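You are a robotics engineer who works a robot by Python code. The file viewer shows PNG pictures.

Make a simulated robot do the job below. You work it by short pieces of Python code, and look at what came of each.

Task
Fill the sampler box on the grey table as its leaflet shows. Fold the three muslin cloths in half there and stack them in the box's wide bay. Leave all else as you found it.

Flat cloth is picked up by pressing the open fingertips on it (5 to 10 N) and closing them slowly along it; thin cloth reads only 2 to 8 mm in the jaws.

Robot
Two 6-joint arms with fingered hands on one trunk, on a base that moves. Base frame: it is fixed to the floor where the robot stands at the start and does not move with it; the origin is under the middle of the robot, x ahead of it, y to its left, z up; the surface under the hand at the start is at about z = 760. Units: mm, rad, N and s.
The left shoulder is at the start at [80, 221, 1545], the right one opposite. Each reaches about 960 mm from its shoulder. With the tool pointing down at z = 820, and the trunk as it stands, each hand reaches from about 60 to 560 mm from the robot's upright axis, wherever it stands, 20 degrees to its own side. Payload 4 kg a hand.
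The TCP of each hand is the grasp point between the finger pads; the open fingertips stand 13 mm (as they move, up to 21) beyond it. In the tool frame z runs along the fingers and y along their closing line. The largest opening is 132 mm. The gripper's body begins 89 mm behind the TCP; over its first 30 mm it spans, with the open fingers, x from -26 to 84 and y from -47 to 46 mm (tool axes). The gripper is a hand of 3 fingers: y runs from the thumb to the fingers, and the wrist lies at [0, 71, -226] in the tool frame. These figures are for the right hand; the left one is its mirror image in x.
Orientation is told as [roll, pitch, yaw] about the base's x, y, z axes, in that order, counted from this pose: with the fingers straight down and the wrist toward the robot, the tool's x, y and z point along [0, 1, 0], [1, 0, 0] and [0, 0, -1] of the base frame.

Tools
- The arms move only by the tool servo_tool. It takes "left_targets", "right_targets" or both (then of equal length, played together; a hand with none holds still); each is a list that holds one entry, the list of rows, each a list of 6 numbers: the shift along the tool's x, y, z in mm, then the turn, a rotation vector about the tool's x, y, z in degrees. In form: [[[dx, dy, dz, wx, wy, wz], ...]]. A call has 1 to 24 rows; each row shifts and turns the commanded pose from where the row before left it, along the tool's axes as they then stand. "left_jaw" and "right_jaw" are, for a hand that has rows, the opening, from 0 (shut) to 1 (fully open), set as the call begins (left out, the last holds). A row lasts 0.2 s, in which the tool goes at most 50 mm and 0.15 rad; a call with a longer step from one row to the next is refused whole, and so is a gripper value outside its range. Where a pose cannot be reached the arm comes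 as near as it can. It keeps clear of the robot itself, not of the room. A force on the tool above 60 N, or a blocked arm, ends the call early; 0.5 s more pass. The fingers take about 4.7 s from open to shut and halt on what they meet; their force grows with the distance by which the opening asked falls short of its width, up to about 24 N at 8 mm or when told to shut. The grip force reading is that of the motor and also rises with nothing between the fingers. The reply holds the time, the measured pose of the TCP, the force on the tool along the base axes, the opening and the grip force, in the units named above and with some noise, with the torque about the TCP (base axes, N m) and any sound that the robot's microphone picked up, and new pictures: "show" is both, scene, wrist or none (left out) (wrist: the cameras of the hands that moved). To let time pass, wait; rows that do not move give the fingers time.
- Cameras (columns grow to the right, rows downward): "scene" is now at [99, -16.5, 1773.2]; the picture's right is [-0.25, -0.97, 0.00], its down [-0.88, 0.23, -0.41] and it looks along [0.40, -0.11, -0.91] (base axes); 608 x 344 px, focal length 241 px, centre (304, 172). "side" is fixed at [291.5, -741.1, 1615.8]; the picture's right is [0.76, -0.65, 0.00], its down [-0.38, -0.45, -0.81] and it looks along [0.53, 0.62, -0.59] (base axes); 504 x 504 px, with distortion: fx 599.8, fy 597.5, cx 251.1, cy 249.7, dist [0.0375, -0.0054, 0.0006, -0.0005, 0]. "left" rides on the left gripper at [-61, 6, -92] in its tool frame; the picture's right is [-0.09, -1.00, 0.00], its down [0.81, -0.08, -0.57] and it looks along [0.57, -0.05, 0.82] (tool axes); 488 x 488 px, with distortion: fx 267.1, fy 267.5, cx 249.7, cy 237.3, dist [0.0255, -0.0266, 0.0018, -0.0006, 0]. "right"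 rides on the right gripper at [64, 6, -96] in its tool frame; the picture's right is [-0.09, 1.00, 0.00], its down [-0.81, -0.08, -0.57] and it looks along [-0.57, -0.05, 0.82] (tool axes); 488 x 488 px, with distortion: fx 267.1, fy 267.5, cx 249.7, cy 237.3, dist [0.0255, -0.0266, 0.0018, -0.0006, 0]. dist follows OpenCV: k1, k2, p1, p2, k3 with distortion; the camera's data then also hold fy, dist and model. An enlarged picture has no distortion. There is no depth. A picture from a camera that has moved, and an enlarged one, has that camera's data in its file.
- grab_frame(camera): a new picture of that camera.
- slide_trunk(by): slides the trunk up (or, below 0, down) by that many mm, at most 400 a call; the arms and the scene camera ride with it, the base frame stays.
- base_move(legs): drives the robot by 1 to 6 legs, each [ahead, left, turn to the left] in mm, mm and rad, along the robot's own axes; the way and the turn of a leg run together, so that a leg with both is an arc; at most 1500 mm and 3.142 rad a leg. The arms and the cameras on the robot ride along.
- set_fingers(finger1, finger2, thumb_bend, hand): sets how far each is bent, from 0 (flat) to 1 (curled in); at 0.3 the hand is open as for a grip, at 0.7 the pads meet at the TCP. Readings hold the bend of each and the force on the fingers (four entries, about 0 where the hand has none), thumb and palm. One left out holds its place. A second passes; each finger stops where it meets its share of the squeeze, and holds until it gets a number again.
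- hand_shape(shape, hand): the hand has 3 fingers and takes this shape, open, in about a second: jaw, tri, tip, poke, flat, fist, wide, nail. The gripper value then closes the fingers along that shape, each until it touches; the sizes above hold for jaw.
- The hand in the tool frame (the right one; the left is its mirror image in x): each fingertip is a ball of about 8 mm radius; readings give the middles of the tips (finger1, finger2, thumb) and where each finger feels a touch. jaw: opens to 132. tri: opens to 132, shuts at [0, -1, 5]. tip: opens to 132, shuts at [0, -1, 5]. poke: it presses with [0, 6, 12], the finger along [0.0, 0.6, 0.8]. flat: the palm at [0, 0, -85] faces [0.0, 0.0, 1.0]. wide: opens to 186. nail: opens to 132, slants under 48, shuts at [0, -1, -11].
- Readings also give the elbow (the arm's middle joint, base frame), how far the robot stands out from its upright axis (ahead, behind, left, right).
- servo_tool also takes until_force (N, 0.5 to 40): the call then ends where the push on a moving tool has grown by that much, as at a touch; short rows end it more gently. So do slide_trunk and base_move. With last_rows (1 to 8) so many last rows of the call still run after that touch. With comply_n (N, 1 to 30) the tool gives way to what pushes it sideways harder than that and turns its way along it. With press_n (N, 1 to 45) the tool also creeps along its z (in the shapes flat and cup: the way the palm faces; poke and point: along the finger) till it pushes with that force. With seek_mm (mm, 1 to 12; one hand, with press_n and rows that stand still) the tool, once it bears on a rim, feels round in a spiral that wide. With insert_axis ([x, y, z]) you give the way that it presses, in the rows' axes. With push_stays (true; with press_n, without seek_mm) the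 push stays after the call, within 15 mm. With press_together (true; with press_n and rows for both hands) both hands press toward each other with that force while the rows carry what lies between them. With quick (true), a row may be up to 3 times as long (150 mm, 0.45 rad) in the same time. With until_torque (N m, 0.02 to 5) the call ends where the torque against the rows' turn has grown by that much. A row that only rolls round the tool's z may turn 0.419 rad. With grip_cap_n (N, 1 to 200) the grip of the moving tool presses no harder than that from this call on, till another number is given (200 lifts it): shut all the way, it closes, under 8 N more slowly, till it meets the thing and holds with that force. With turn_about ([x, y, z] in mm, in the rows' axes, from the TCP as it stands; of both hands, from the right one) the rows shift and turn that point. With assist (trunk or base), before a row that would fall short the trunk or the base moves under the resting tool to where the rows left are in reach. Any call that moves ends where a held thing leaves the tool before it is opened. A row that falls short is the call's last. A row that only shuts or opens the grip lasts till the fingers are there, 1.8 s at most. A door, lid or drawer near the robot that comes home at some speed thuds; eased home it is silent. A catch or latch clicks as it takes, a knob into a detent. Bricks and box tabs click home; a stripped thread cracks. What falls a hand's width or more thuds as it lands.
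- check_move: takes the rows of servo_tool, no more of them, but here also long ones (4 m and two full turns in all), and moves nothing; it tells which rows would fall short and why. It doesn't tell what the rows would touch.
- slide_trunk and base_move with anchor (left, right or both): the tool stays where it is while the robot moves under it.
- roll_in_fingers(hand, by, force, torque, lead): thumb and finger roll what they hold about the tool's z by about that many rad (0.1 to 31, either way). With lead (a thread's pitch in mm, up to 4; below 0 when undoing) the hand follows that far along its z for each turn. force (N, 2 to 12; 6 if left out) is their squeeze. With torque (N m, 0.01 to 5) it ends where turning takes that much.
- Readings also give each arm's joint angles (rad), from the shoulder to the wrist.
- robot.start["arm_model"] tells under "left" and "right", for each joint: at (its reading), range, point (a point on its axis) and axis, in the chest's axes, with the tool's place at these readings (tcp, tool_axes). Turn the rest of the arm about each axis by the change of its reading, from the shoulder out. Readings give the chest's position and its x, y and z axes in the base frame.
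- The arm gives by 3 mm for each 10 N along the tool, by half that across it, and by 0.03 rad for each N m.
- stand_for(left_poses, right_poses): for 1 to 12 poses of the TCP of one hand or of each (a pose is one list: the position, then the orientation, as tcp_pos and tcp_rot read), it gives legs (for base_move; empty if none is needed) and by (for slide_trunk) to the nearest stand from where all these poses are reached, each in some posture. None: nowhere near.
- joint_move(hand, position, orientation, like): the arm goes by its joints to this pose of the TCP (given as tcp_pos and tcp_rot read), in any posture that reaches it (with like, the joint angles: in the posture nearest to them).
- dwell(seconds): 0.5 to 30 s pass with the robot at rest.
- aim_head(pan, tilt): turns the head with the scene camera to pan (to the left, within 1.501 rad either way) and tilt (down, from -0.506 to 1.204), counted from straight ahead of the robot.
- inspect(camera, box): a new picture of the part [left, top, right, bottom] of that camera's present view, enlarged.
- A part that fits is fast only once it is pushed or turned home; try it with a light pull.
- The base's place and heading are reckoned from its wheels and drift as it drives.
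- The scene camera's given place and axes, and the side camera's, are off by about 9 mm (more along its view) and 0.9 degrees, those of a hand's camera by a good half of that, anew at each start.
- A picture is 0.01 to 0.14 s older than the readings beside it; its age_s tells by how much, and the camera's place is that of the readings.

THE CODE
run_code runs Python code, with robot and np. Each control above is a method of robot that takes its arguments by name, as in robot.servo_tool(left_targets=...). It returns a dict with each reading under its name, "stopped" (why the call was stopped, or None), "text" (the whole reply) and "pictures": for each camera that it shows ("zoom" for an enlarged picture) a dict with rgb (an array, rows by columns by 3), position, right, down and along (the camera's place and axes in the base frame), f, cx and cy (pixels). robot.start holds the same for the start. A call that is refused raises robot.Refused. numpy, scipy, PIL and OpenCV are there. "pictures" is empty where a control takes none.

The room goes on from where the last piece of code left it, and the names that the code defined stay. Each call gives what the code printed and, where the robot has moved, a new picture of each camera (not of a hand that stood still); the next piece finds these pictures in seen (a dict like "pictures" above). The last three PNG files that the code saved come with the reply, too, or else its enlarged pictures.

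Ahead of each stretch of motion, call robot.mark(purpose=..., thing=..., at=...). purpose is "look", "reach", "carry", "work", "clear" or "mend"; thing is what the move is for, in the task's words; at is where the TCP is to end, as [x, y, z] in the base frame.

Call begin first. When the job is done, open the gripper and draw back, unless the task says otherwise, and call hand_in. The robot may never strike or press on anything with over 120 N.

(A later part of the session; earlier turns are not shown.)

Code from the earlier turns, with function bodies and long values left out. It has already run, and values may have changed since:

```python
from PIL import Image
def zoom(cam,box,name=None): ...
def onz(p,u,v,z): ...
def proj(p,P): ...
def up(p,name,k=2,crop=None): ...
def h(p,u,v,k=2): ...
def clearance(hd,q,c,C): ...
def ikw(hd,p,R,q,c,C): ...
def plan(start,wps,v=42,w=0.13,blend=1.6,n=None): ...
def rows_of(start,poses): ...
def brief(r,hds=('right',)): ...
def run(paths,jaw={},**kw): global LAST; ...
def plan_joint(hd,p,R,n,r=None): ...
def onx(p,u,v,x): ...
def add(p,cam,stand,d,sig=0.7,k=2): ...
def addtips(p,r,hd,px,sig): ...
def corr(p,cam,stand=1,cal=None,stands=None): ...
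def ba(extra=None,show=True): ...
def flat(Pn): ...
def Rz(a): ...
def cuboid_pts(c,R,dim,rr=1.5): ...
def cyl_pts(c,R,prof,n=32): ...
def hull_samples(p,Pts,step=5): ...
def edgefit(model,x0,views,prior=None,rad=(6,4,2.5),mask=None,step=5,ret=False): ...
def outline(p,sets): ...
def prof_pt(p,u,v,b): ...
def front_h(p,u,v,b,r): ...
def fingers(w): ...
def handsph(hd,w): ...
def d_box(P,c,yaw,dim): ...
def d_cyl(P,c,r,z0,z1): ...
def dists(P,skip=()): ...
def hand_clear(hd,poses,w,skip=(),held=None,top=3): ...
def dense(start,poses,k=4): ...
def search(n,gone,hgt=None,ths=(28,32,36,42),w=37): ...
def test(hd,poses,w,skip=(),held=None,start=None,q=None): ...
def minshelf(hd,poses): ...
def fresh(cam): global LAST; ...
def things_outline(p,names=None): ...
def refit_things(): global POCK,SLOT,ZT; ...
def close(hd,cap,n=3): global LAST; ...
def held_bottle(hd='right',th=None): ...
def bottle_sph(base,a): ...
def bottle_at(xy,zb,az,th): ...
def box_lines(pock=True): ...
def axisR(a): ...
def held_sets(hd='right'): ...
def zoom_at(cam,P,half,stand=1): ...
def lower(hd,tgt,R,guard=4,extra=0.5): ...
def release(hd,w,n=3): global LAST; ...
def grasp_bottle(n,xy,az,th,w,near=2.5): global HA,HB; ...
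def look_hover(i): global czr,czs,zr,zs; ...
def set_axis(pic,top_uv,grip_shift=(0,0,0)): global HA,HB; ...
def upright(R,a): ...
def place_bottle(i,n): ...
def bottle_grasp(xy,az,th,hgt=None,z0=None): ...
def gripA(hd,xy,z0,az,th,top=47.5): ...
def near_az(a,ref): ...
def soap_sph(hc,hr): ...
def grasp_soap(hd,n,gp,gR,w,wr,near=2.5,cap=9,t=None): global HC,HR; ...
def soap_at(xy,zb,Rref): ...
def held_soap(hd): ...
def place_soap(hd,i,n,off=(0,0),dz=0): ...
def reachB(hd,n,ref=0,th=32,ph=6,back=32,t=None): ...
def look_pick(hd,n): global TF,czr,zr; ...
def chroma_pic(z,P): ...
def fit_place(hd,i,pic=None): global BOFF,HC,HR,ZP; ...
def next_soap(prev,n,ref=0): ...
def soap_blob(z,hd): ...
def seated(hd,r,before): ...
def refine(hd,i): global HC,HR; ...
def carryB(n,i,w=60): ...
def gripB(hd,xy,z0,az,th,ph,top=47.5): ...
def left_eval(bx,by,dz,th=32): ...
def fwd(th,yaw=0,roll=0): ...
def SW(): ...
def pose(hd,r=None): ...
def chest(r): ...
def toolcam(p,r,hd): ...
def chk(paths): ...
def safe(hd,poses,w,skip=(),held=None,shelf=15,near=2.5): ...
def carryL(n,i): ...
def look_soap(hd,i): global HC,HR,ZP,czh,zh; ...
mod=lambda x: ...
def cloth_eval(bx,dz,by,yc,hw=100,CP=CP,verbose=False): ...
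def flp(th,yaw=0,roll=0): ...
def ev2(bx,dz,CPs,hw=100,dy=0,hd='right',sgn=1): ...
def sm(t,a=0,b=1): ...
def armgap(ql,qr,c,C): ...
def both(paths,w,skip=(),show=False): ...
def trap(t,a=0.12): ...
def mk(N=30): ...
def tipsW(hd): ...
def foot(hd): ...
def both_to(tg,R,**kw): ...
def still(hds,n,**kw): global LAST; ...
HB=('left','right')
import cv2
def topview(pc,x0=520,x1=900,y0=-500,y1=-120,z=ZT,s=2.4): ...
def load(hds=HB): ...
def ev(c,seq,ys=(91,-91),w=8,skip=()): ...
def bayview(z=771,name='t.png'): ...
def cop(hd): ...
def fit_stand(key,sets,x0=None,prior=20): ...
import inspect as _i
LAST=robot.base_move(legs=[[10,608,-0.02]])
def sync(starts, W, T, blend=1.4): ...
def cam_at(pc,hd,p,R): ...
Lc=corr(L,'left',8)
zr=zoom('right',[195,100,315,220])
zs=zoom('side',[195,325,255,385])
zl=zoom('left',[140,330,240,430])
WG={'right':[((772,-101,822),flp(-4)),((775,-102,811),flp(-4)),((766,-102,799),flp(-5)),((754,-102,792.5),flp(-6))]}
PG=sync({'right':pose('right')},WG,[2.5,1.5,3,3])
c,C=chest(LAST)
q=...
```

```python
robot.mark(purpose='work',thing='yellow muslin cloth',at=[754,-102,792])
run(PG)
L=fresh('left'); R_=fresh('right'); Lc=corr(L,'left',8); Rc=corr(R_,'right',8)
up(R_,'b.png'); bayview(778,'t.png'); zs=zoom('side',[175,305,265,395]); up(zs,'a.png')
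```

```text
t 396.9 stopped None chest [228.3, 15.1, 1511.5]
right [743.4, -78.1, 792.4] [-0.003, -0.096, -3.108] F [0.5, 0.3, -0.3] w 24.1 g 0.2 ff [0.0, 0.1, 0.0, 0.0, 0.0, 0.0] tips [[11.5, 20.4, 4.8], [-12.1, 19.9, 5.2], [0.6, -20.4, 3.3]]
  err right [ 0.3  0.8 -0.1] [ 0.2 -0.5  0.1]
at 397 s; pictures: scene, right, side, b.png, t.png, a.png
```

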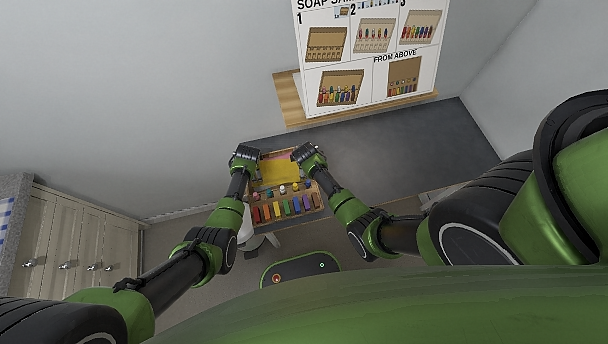

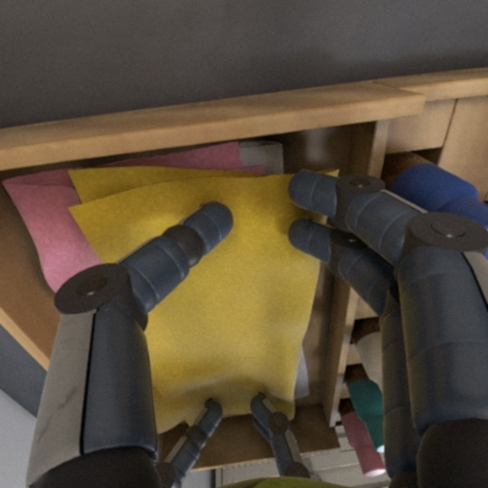

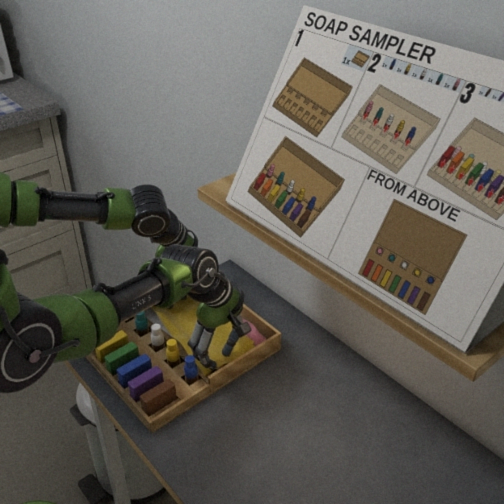

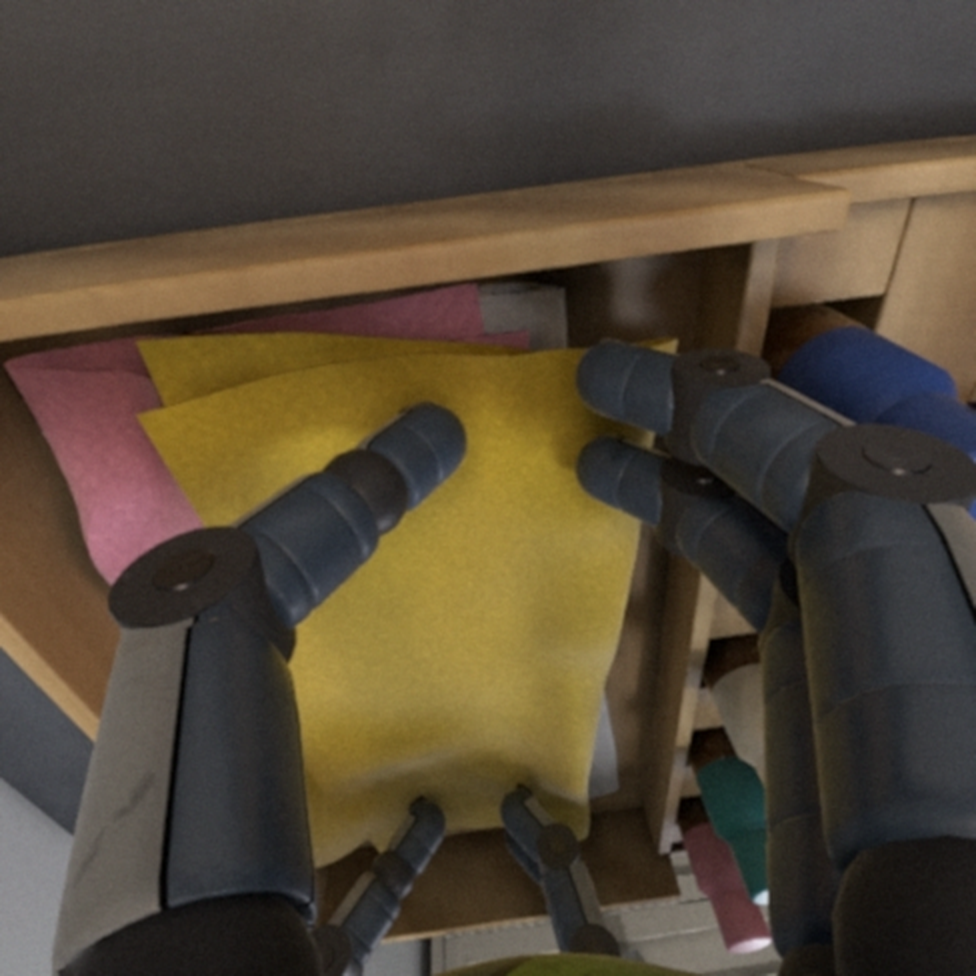

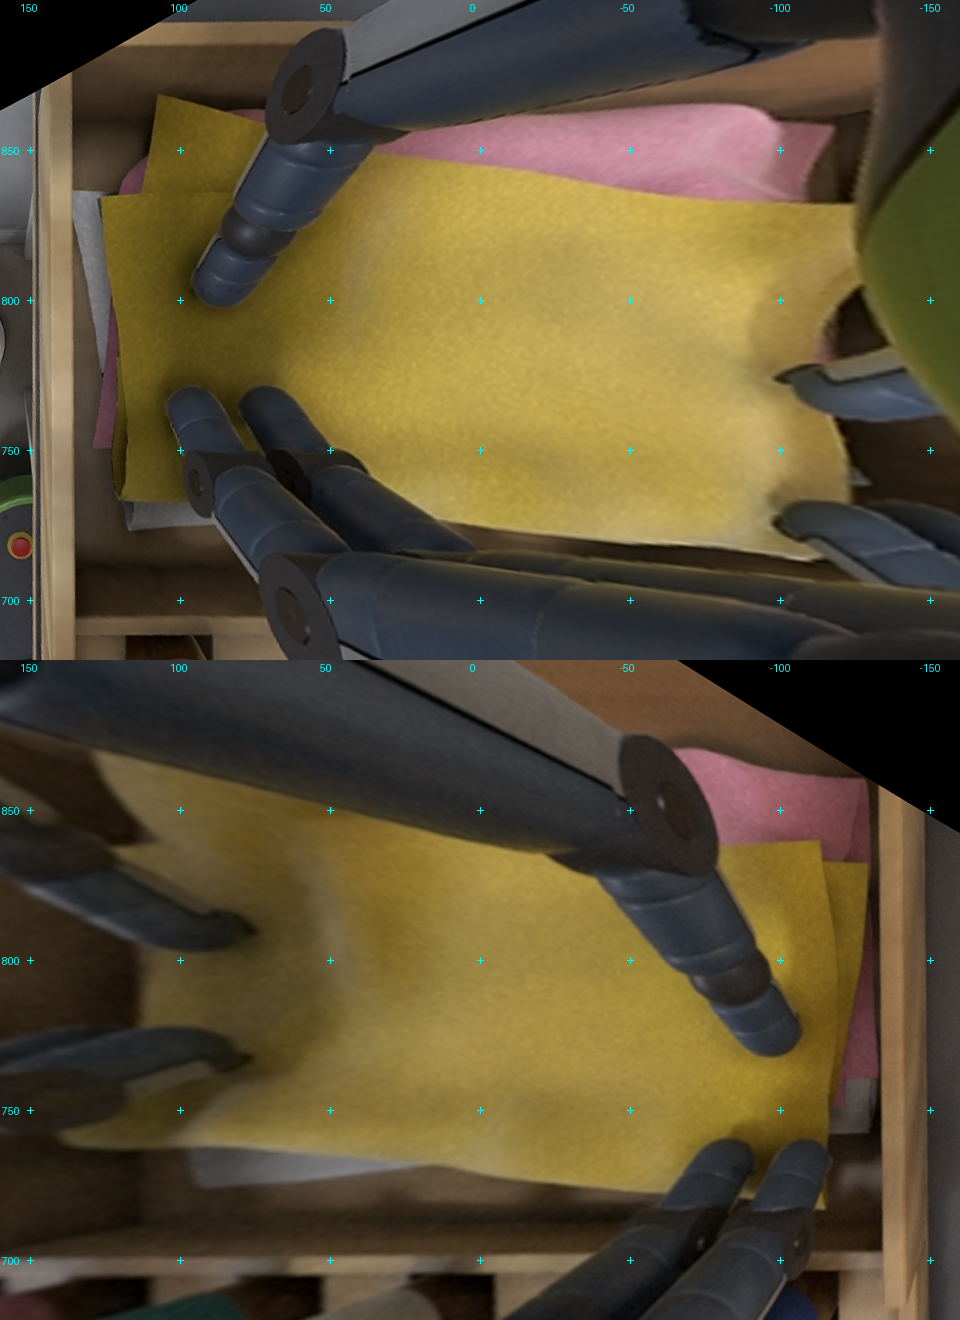

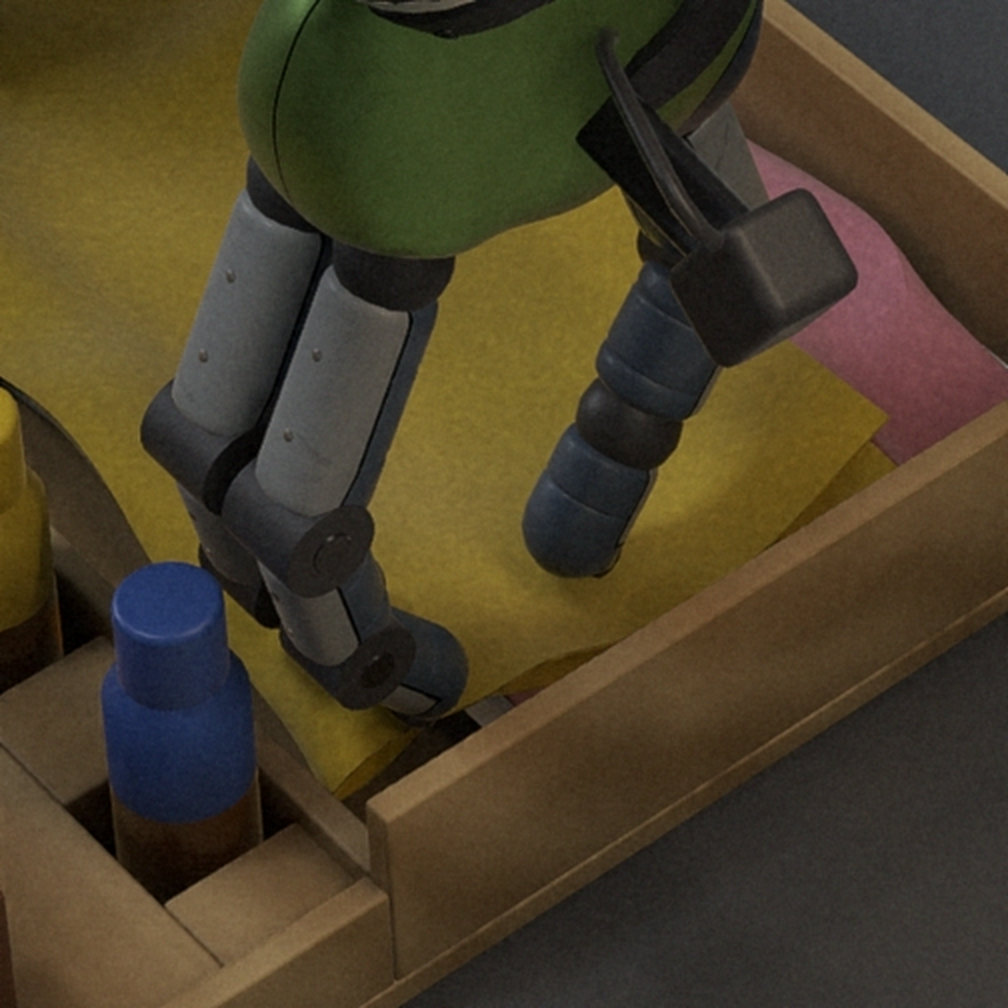

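```python
robot.mark(purpose='work',thing='yellow muslin cloth',at=[786,89,789])
p,R=pose('left')
WH={'left':[((786,91,800),flp(-6)),((763,97,802),flp(1)),((762,98,790.3),flp(1.5)),((785,90,789),flp(1.5))]}
PH=sync({'left':(p,R)},WH,[1.5,2.5,2.5,5],blend=1.0)
both(PH,24,skip=('table',))
for p,R in PH['left']:
    tp=np.array(LAST['left_fingertips'])@R.T+p
    print(p.round(1),hand_clear('left',[(p,R)],24,('table',),top=1),(tp[:,[0,2]]-[0,8]).round(1).tolist())
print(np.round(tipsW('left')-[0,0,8],1))
```

```text
rows 13 ikerr 0.0 margin 0.32 dq 0.07 armgap 77 {'shelf': 108, 'leaf': 174, 'wall': 130, 'wallR': 1026}
   left step 9.2 2.7 [('pink bottle', 10.2), ('box low', 17.3), ('box back', 19.7)]
   check_move True
[787.4  90.2 792.7] [('box back', 22.1)] [[767.4, 782.8], [766.5, 782.8], [808.3, 778.4]]
[785.3  91.1 798.9] [('box L', 28.3)] [[765.4, 788.5], [764.5, 788.5], [806.5, 785.1]]
[777.9  93.1 800.7] [('box L', 26.3)] [[758.0, 789.5], [757.1, 789.5], [799.2, 787.9]]
[769.   95.4 801.5] [('pink bottle', 22.0)] [[749.4, 789.4], [748.5, 789.3], [790.6, 789.7]]
[763.1  97.1 800.4] [('pink bottle', 14.2)] [[743.6, 787.7], [742.7, 787.6], [784.7, 789.3]]
[762.5  97.5 796.1] [('pink bottle', 12.0)] [[743.0, 783.2], [742.1, 783.1], [784.2, 785.0]]
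[762.3  97.8 791.7] [('pink bottle', 10.2)] [[742.8, 778.8], [741.9, 778.7], [783.9, 780.7]]
[765.2  96.9 790.1] [('pink bottle', 12.7)] [[745.7, 777.2], [744.8, 777.1], [786.9, 779.2]]
[769.6  95.4 789.9] [('pink bottle', 17.1)] [[750.1, 777.0], [749.2, 776.8], [791.3, 778.9]]
[774.   93.8 789.6] [('pink bottle', 21.5)] [[754.6, 776.7], [753.7, 776.6], [795.7, 778.7]]
[778.5  92.3 789.4] [('pink bottle', 26.0)] [[759.0, 776.5], [758.1, 776.3], [800.1, 778.4]]
[782.9  90.7 789.1] [('box L', 27.5)] [[763.4, 776.2], [762.5, 776.1], [804.6, 778.2]]
[785.  90. 789.] [('box L', 28.3)] [[765.5, 776.1], [764.6, 776.0], [806.7, 778.1]]
Traceback (most recent call last):
  File "code187", line 10, in <module>
    print(np.round(tipsW('left')-[0,0,8],1))
                   ~~~~~~~~~~~~~^~~~~~~~
TypeError: unsupported operand type(s) for -: 'list' and 'list'
at 397 s; pictures: scene, side
```

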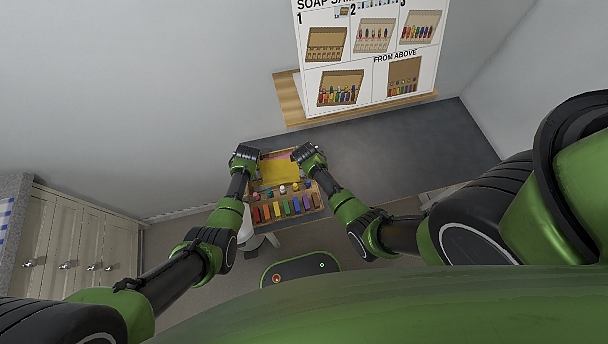

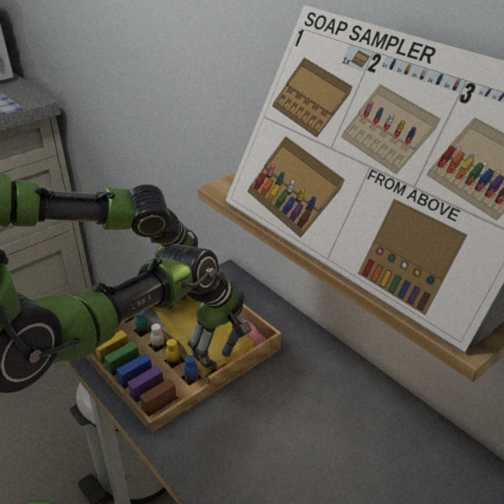

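```python
p,R=pose('left')
WH={'left':[((786,91,800),flp(-6)),((763,97,802),flp(1)),((762,98,789.4),flp(1.5)),((785,90,788.4),flp(1.5))]}
PH=sync({'left':(p,R)},WH,[1.5,2.5,2.5,5],blend=1.0)
run(PH); load(['left']); print(pose('left')[0])
L=fresh('left'); R_=fresh('right'); Lc=corr(L,'left',8); Rc=corr(R_,'right',8)
up(L,'b.png'); bayview(778,'t.png')
```

```text
t 399.9 stopped None chest [228.3, 15.2, 1511.5]
left [767.7, 114.0, 788.2] [0.007, 0.024, -3.112] F [-0.6, 0.0, -0.6] w 24.1 g 0.0 ff [0.0, 0.0, 0.1, 0.0, 0.0, 0.1] tips [[-11.5, 19.6, 4.4], [12.2, 20.5, 4.5], [0.7, -21.6, 3.5]]
  err left [-0.2  0.  -0.2] [-0.4  0.1 -0.2]
  left F [-0.3 -0.1 -0.8] centre of push x,y [167.8 -17.4] None
[784.8  90.  788.2]
at 400 s; pictures: scene, left, side, b.png, t.png
```

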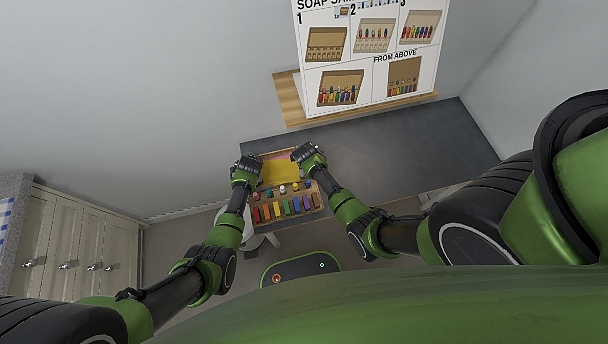

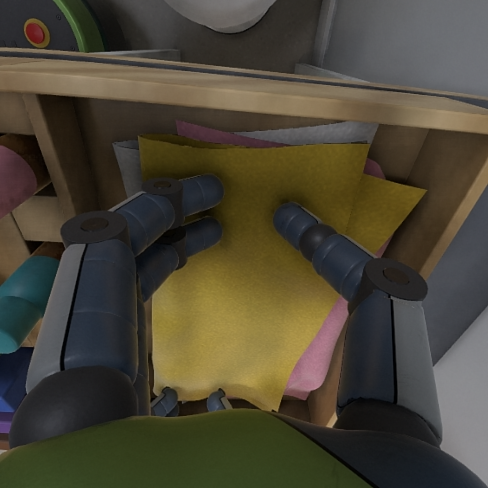

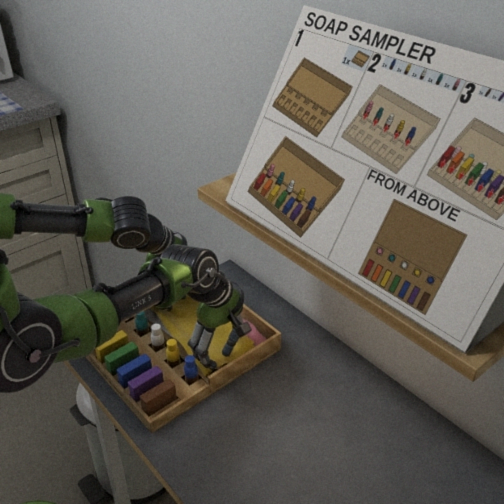

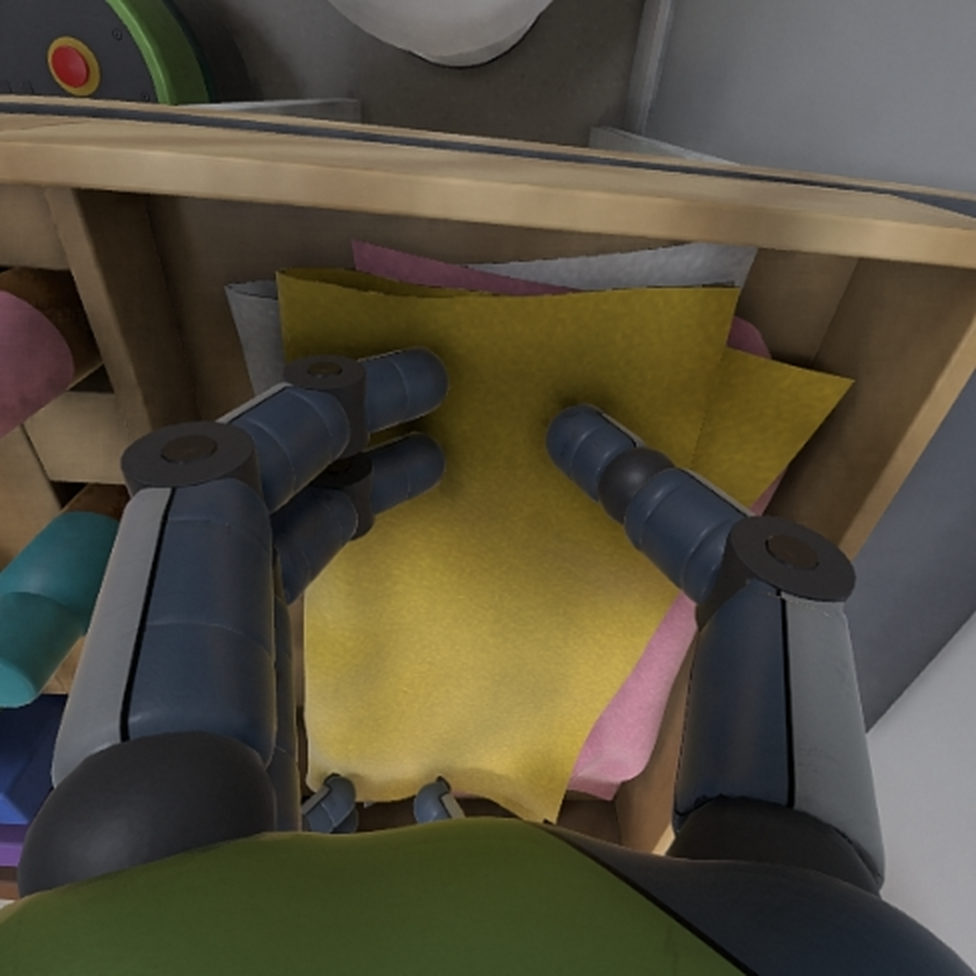

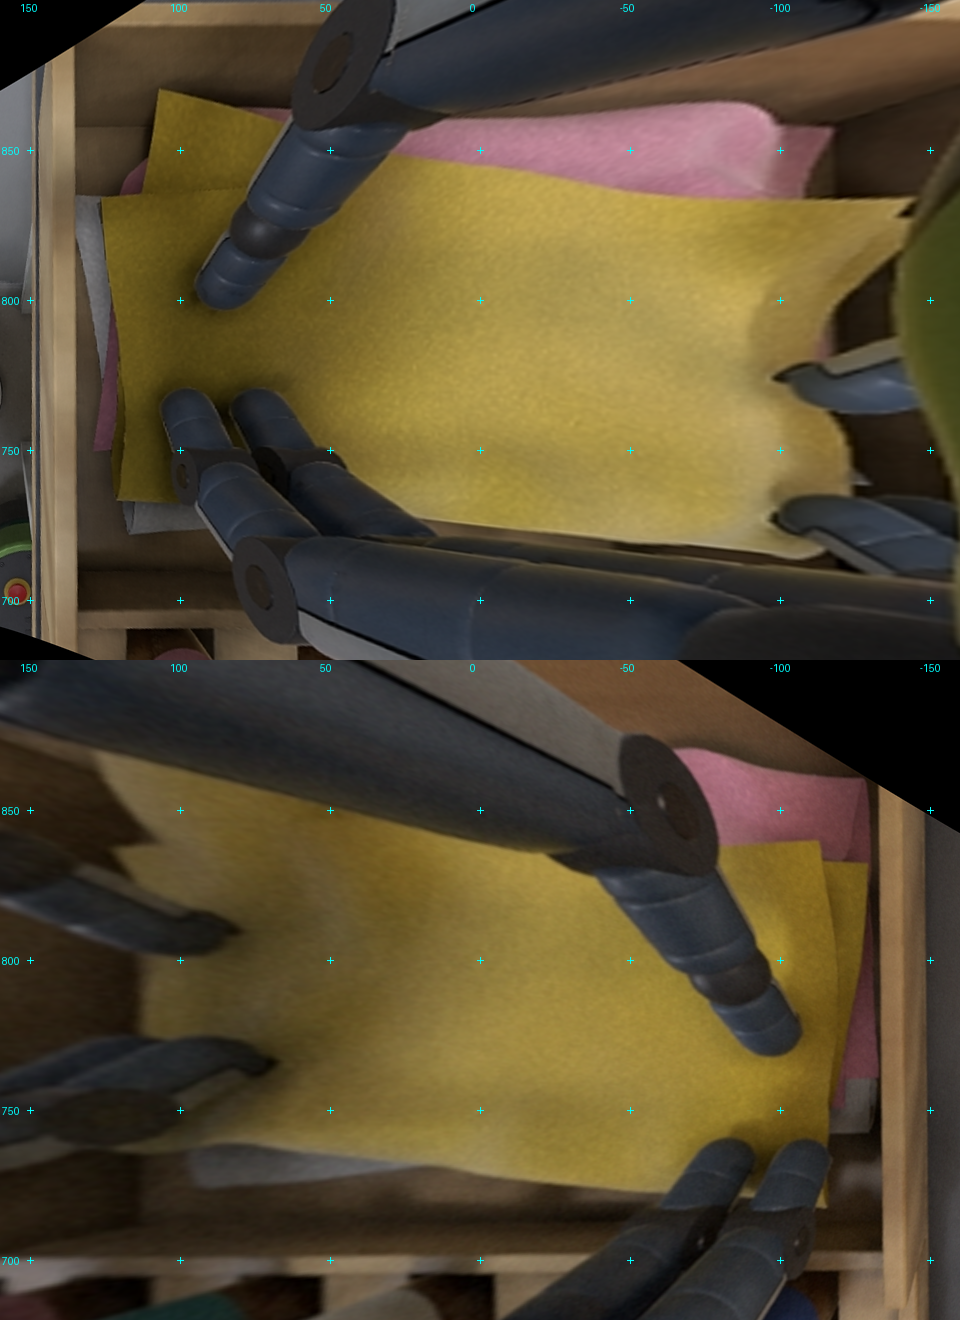

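```python
def rect(pc,z,x0=700,x1=880,y0=90,y1=140,s=5):
    xs=np.arange(x1,x0,-1/s); ys=np.arange(y1,y0,-1/s); X,Y_=np.meshgrid(xs,ys,indexing='ij')
    uv=proj(pc,np.stack([X.ravel(),Y_.ravel(),np.full(X.size,z)],1)).astype(np.float32)
    im=cv2.remap(np.asarray(pc['rgb']).astype(np.uint8),uv[:,0].reshape(X.shape),uv[:,1].reshape(X.shape),cv2.INTER_CUBIC)
    return im,xs,ys
def track(save_=None):
    pc=corr(fresh('left'),'left',8)
    im,xs,ys=rect(pc,776); f=cv2.GaussianBlur(im.astype(np.float32),(0,0),1.5); r,g,b=f[...,0],f[...,1],f[...,2]
    yel=(b<0.42*g)&(g>0.7*r); pink=(r>1.35*g)&(b>0.95*g)
    # left edge of the top layer just behind its corner
    i=np.argmin(abs(xs-820)); ye=ys[np.argmax(yel[i])]
    j=(ys<ye-1.5)&(ys>ye-4.5); prof=yel[:,j].mean(1); k=i
    while k>0 and prof[k]>0.5: k-=1
    top=xs[k]
    pm=pink&(xs[:,None]<800)&(ys[None,:]>112); pm=cv2.morphologyEx(pm.astype(np.uint8),cv2.MORPH_OPEN,np.ones((4,4),np.uint8))>0
    pk=xs[np.where(pm.any(1))[0].max()] if pm.any() else np.nan
    ym=cv2.morphologyEx(yel.astype(np.uint8),cv2.MORPH_OPEN,np.ones((3,3),np.uint8))>0; ym&=(ys[None,:]>98)
    bot=xs[np.where(ym.any(1))[0].min()]
    if save_:
        o=im.copy(); o2=np.zeros_like(im); o2[yel]=(255,255,0); o2[pm]=(255,0,128); Image.fromarray(np.hstack([o,o2])).save(save_)
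    return np.array([top,ye,pk,bot])
for _ in range(3): print(track('a.png'))
p,R=pose('left')
for d in (20,26,30): print(d,hand_clear('left',[(p+[d,-d/3,-1.5],R)],24,('table',),top=1))
```

```text
[836.4 124.  749.2 871.6]
[836.4 124.  749.2 871.4]
[836.4 124.  749.2 871.8]
20 [('box back', 12.6)]
26 [('box back', 7.4)]
30 [('box back', 3.9)]
at 400 s; pictures: a.png
```

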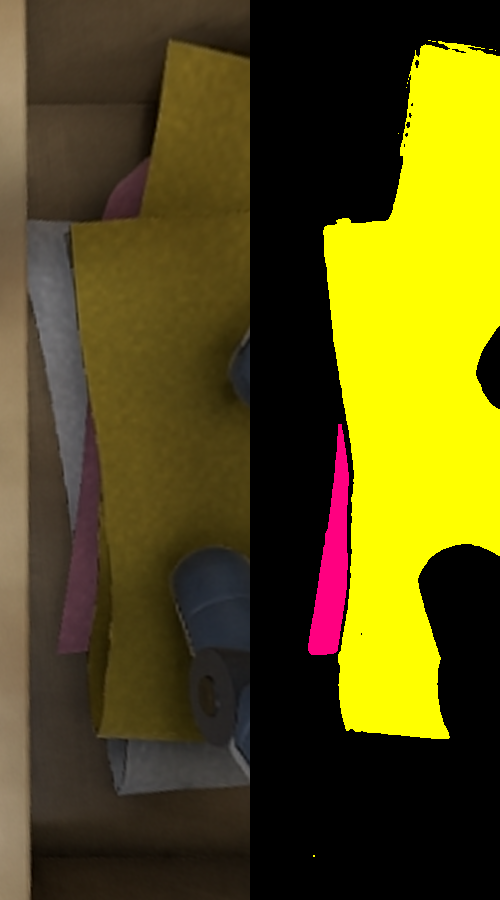

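```python
src=_i.getsource(track).replace('b<0.42*g','b<0.34*g'); exec(src)
a=track(); print('start',a,pose('left')[0]); dz=-0.8; tot=0
while tot<25.5 and pose('left')[0][2]>785:
    p,R=pose('left'); dx=min(3.0,26-tot)
    rows=rows_of((p,R),[(p+[dx*0.3,-dx*0.1,dz],R),(p+[dx,-dx/3,dz],R)])
    LAST=robot.servo_tool(left_targets=[rows]); tot+=dx
    b=track(); d=b-a; a=b
    print(round(dz,2),pose('left')[0].round(1),'Fz',LAST['left_ft_force'][2],'top %.1f pink %.1f bot %.1f'%(d[0],d[2],d[3]),b.round(1))
    if LAST['stopped']: break
    if d[0]<1.0: dz=-0.45
    elif d[2]<0.45*d[0]: dz=0
    else: dz=0.3
L=fresh('left'); R_=fresh('right'); Lc=corr(L,'left',8); Rc=corr(R_,'right',8)
up(L,'b.png'); bayview(778,'t.png')
```

```text
start [835.  123.4 749.2 871. ] [784.8  90.  788.2]
-0.8 [787.8  89.3 787.3] Fz -0.1 top 0.0 pink 0.0 bot 0.2 [835.  123.8 749.2 871.2]
-0.45 [790.6  87.6 786.6] Fz 0.4 top 0.2 pink 0.2 bot -1.6 [835.2 123.6 749.4 869.6]
-0.45 [793.4  87.2 786.2] Fz -0.2 top 0.2 pink 0.2 bot -0.4 [835.4 123.  749.6 869.2]
-0.45 [796.7  85.7 785.5] Fz 0.4 top 0.6 pink 0.2 bot 0.4 [836.  122.6 749.8 869.6]
-0.45 [800.   84.8 785.6] Fz 0.4 top -0.4 pink -0.2 bot -0.4 [835.6 122.8 749.6 869.2]
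-0.45 [802.5  84.3 785.3] Fz 0.1 top -9.6 pink 1.2 bot 0.6 [826.  122.  750.8 869.8]
-0.45 [805.9  82.5 785. ] Fz 0.2 top 0.2 pink 1.2 bot 0.6 [826.2 119.4 752.  870.4]
at 406 s; pictures: scene, left, side, b.png, t.png
```

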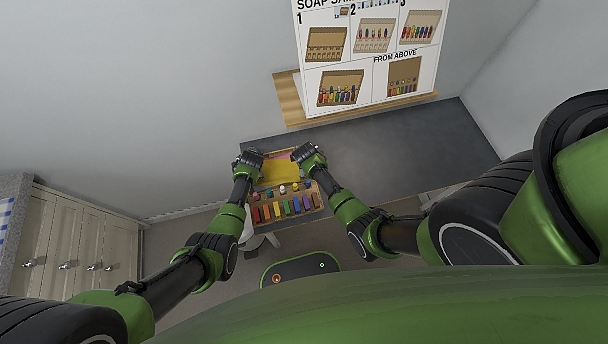

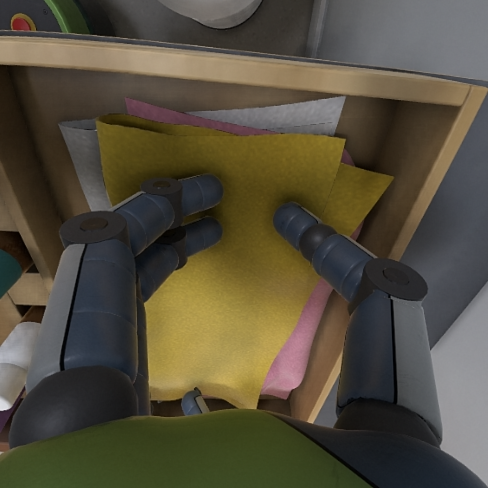

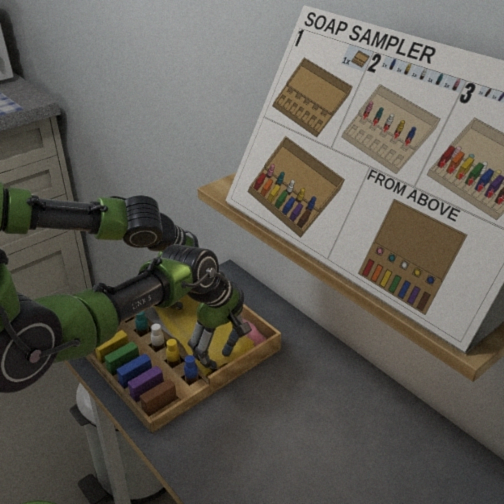

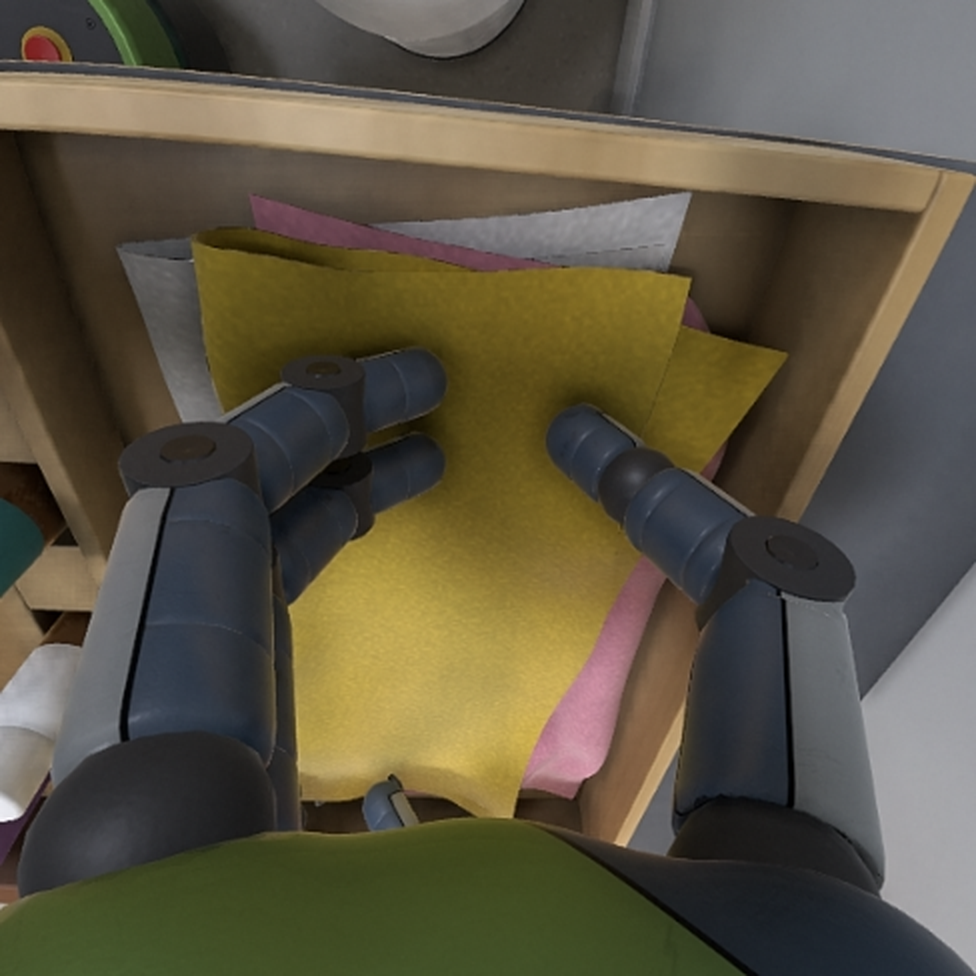

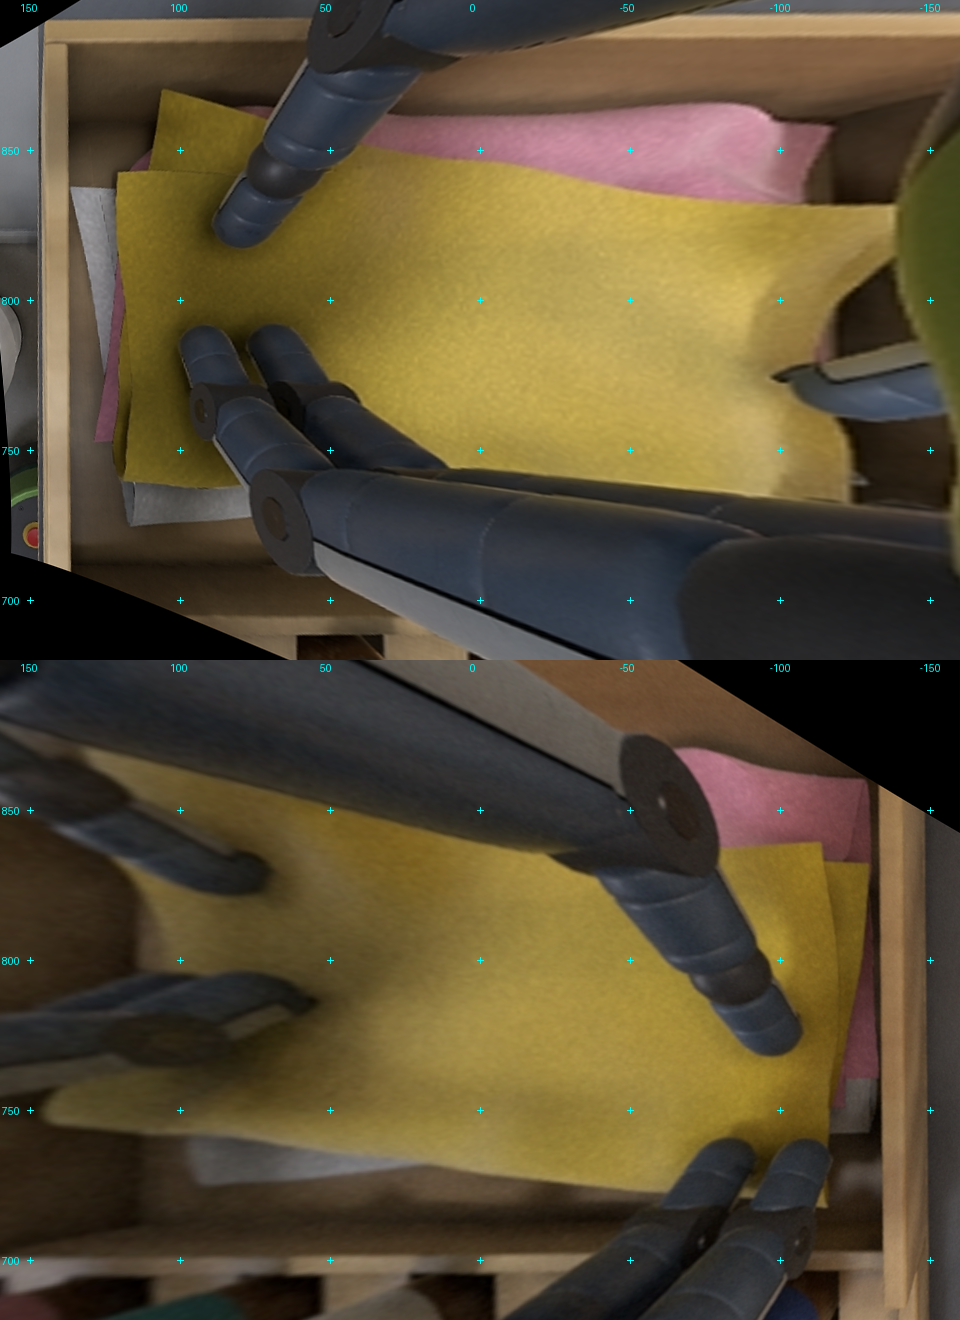

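```python
p,R=pose('left')
ps=[(p+[1.5,-0.8,0.1],R),(p+[4,-2.2,0.1],R),(p+[5.5,-3,0.1],R)]
print(hand_clear('left',ps,24,('table',),top=1))
run({'left':ps})
L=fresh('left'); R_=fresh('right'); Lc=corr(L,'left',8); Rc=corr(R_,'right',8)
up(L,'b.png'); bayview(778,'t.png')
```

```text
[('box back', 6.2)]
t 406.5 stopped None chest [228.3, 15.1, 1511.5]
left [794.2, 104.7, 785.0] [0.005, 0.025, -3.112] F [-0.6, 0.2, 0.3] w 24.1 g 0.0 ff [0.0, 0.1, 0.0, 0.0, 0.1, 0.1] tips [[-11.5, 19.6, 4.4], [12.2, 20.5, 4.5], [0.7, -20.9, 3.9]]
  err left [-0.5  0.3 -0.1] [0. 0. 0.]
at 407 s; pictures: scene, left, side, b.png, t.png
```

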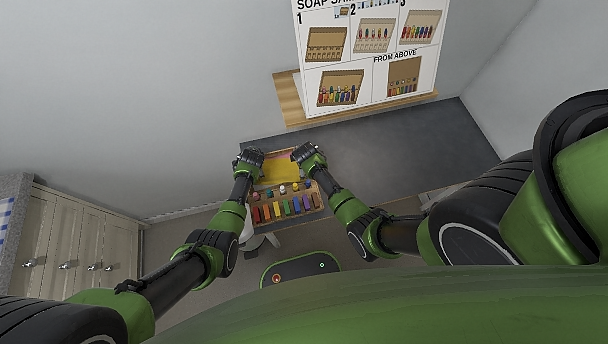

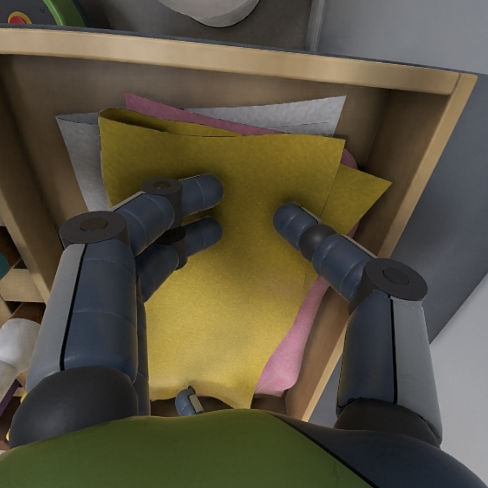

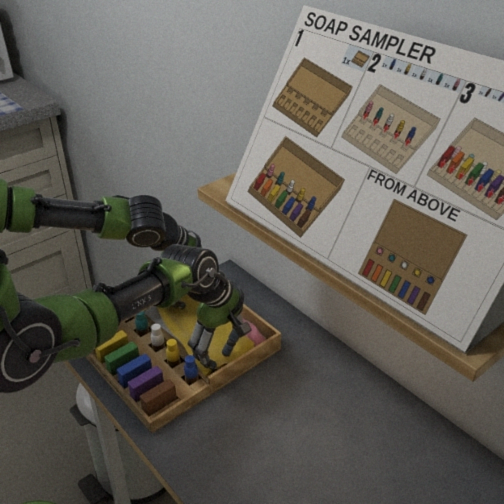

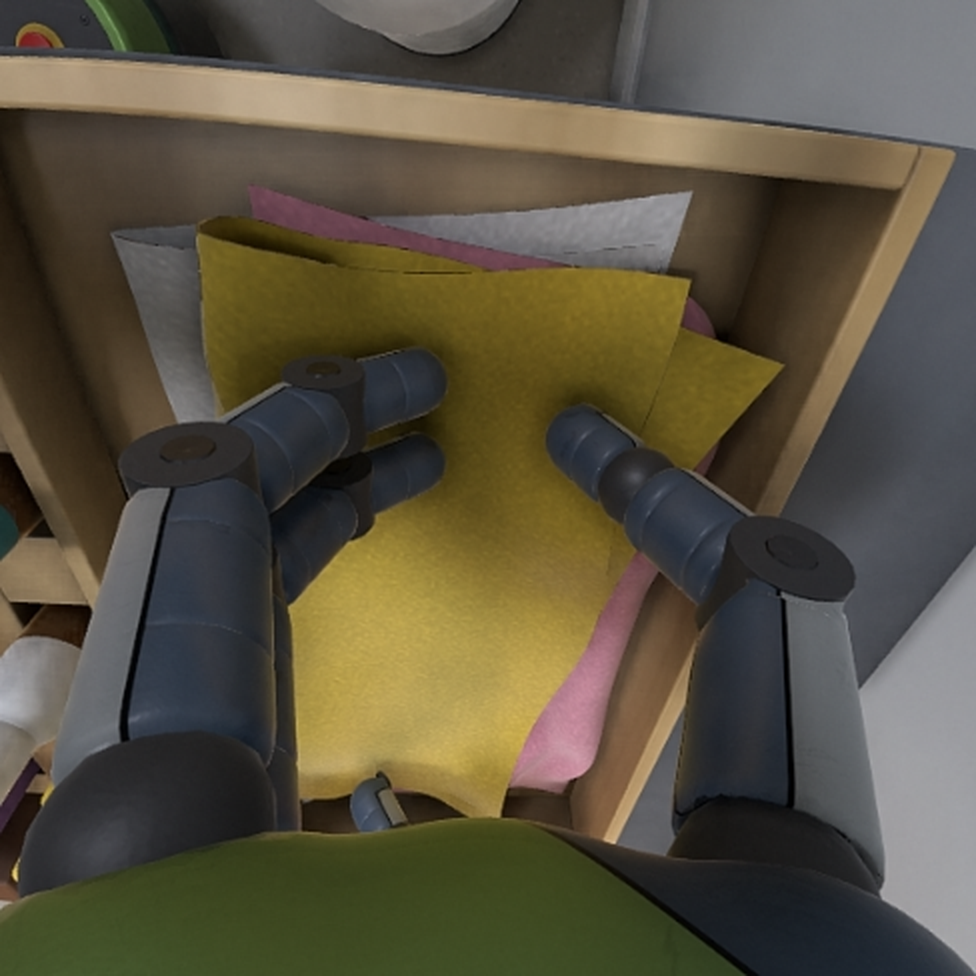

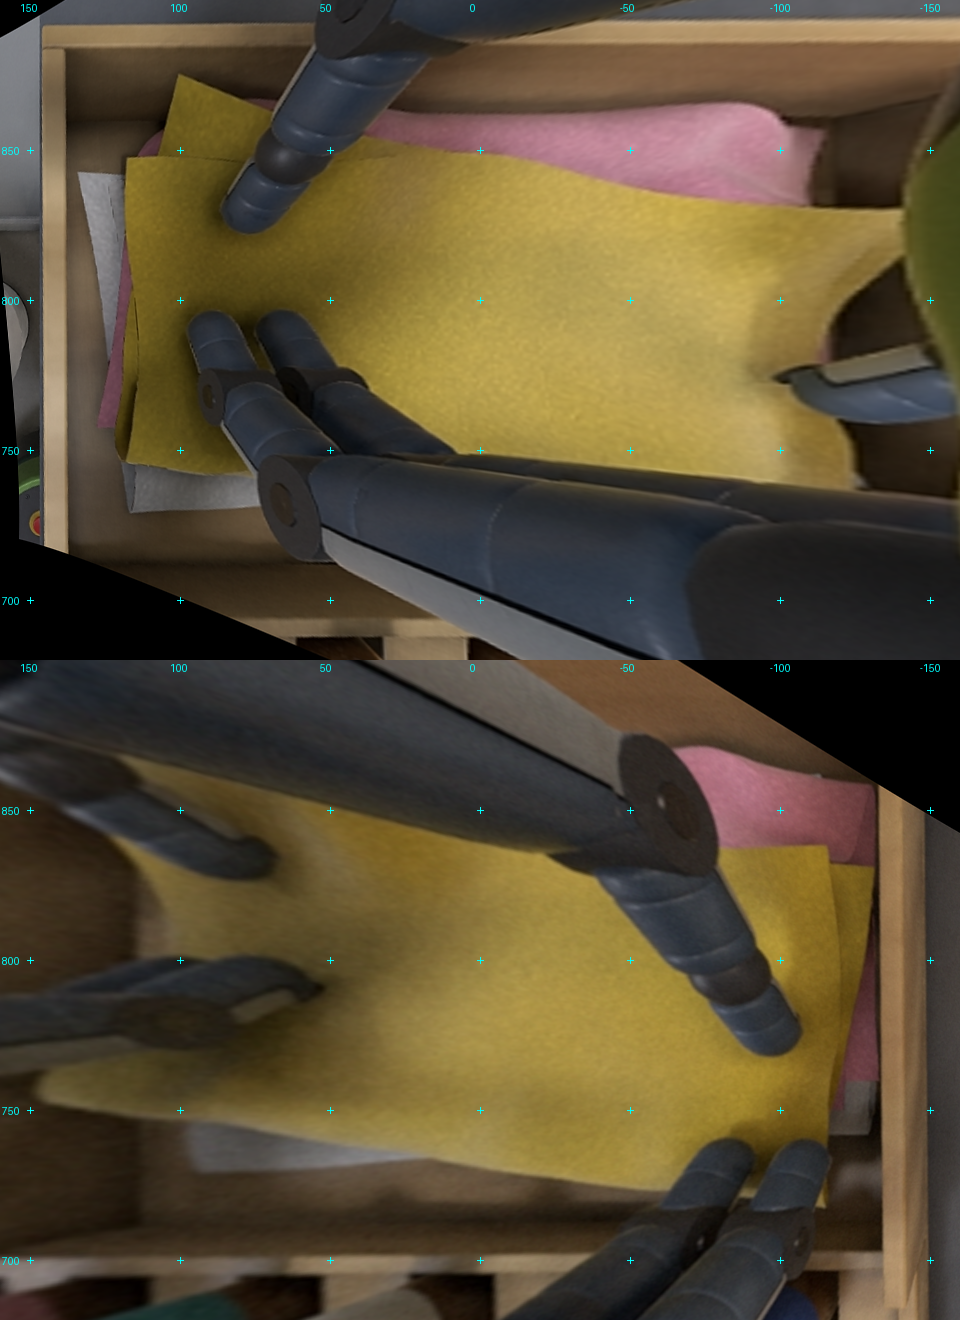

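```python
pl_,Rl_=pose('left'); pr_,Rr_=pose('right')
WI={'left':[(pl_+[-1,0,18],Rl_),((780,92,848),flp(3)),((742,104,882),flp(6))],
    'right':[(pr_+[1,0,18],flp(-4)),((752,-102,848),flp(4)),((738,-104,882),flp(8))]}
PI=sync({hd:pose(hd) for hd in HB},WI,[2,2.4,2.4],blend=1.2)
both(PI,30,skip=('table',))
```

```text
rows 8 ikerr 0.0 margin 0.26 dq 0.14 armgap 70 {'shelf': 34, 'leaf': 61, 'wall': 124, 'wallR': 709}
   left step 22.8 1.2 [('box back', 5.7), ('box L', 36.7), ('pink bottle', 39.9)]
   right step 15.6 3.3 [('blue bottle', 9.2), ('box low', 14.9), ('box R', 17.3)]
   check_move True
at 407 s; pictures: scene, side
```

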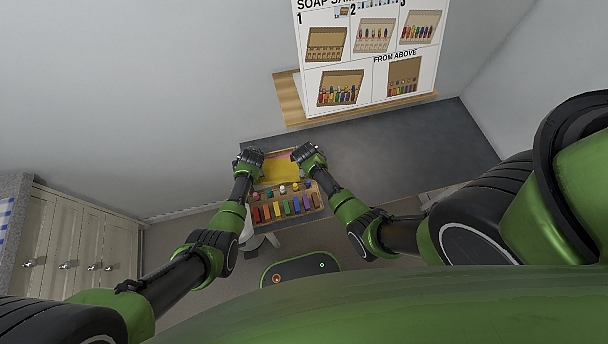

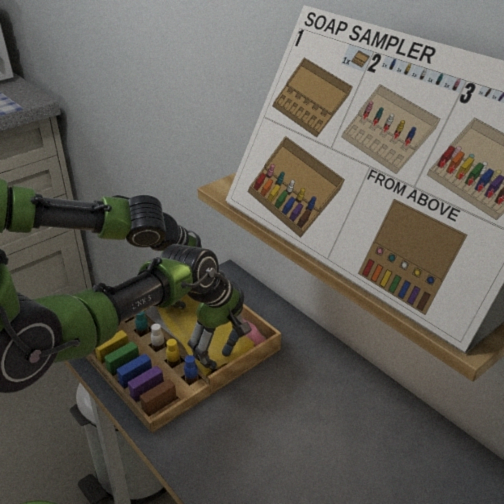

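```python
robot.mark(purpose='clear',thing='muslin cloths',at=[738,-104,882])
run(PI)
L=fresh('left'); R_=fresh('right'); Lc=corr(L,'left',8); Rc=corr(R_,'right',8)
up(L,'b.png'); up(R_,'c.png'); zs=zoom('side',[130,260,290,420]); sd=corr(zs,'side'); up(zs,'a.png')
```

```text
t 408.7 stopped None chest [227.4, 15.2, 1511.5]
left [724.6, 126.8, 881.4] [0.0, 0.105, -3.112] F [-0.2, -0.3, 0.0] w 24.3 g 0.0 ff [0.1, 0.0, 0.1, 0.0, 0.1, 0.0] tips [[-11.5, 19.6, 4.4], [12.2, 20.5, 4.5], [-0.3, -22.1, 3.5]]
right [727.8, -81.7, 882.8] [-0.002, 0.133, -3.11] F [0.7, 0.0, 0.2] w 24.1 g 0.1 ff [0.1, 0.1, 0.0, 0.1, 0.1, 0.0] tips [[11.5, 20.4, 4.8], [-12.1, 19.9, 5.2], [0.6, -20.4, 3.3]]
  err left [ 0.1  0.2 -0.6] [-0.  -0.  -0.2]
  err right [ 0.5 -0.3  0.8] [ 0.1  0.4 -0. ]
at 409 s; pictures: scene, right, left, side, b.png, c.png, a.png
```

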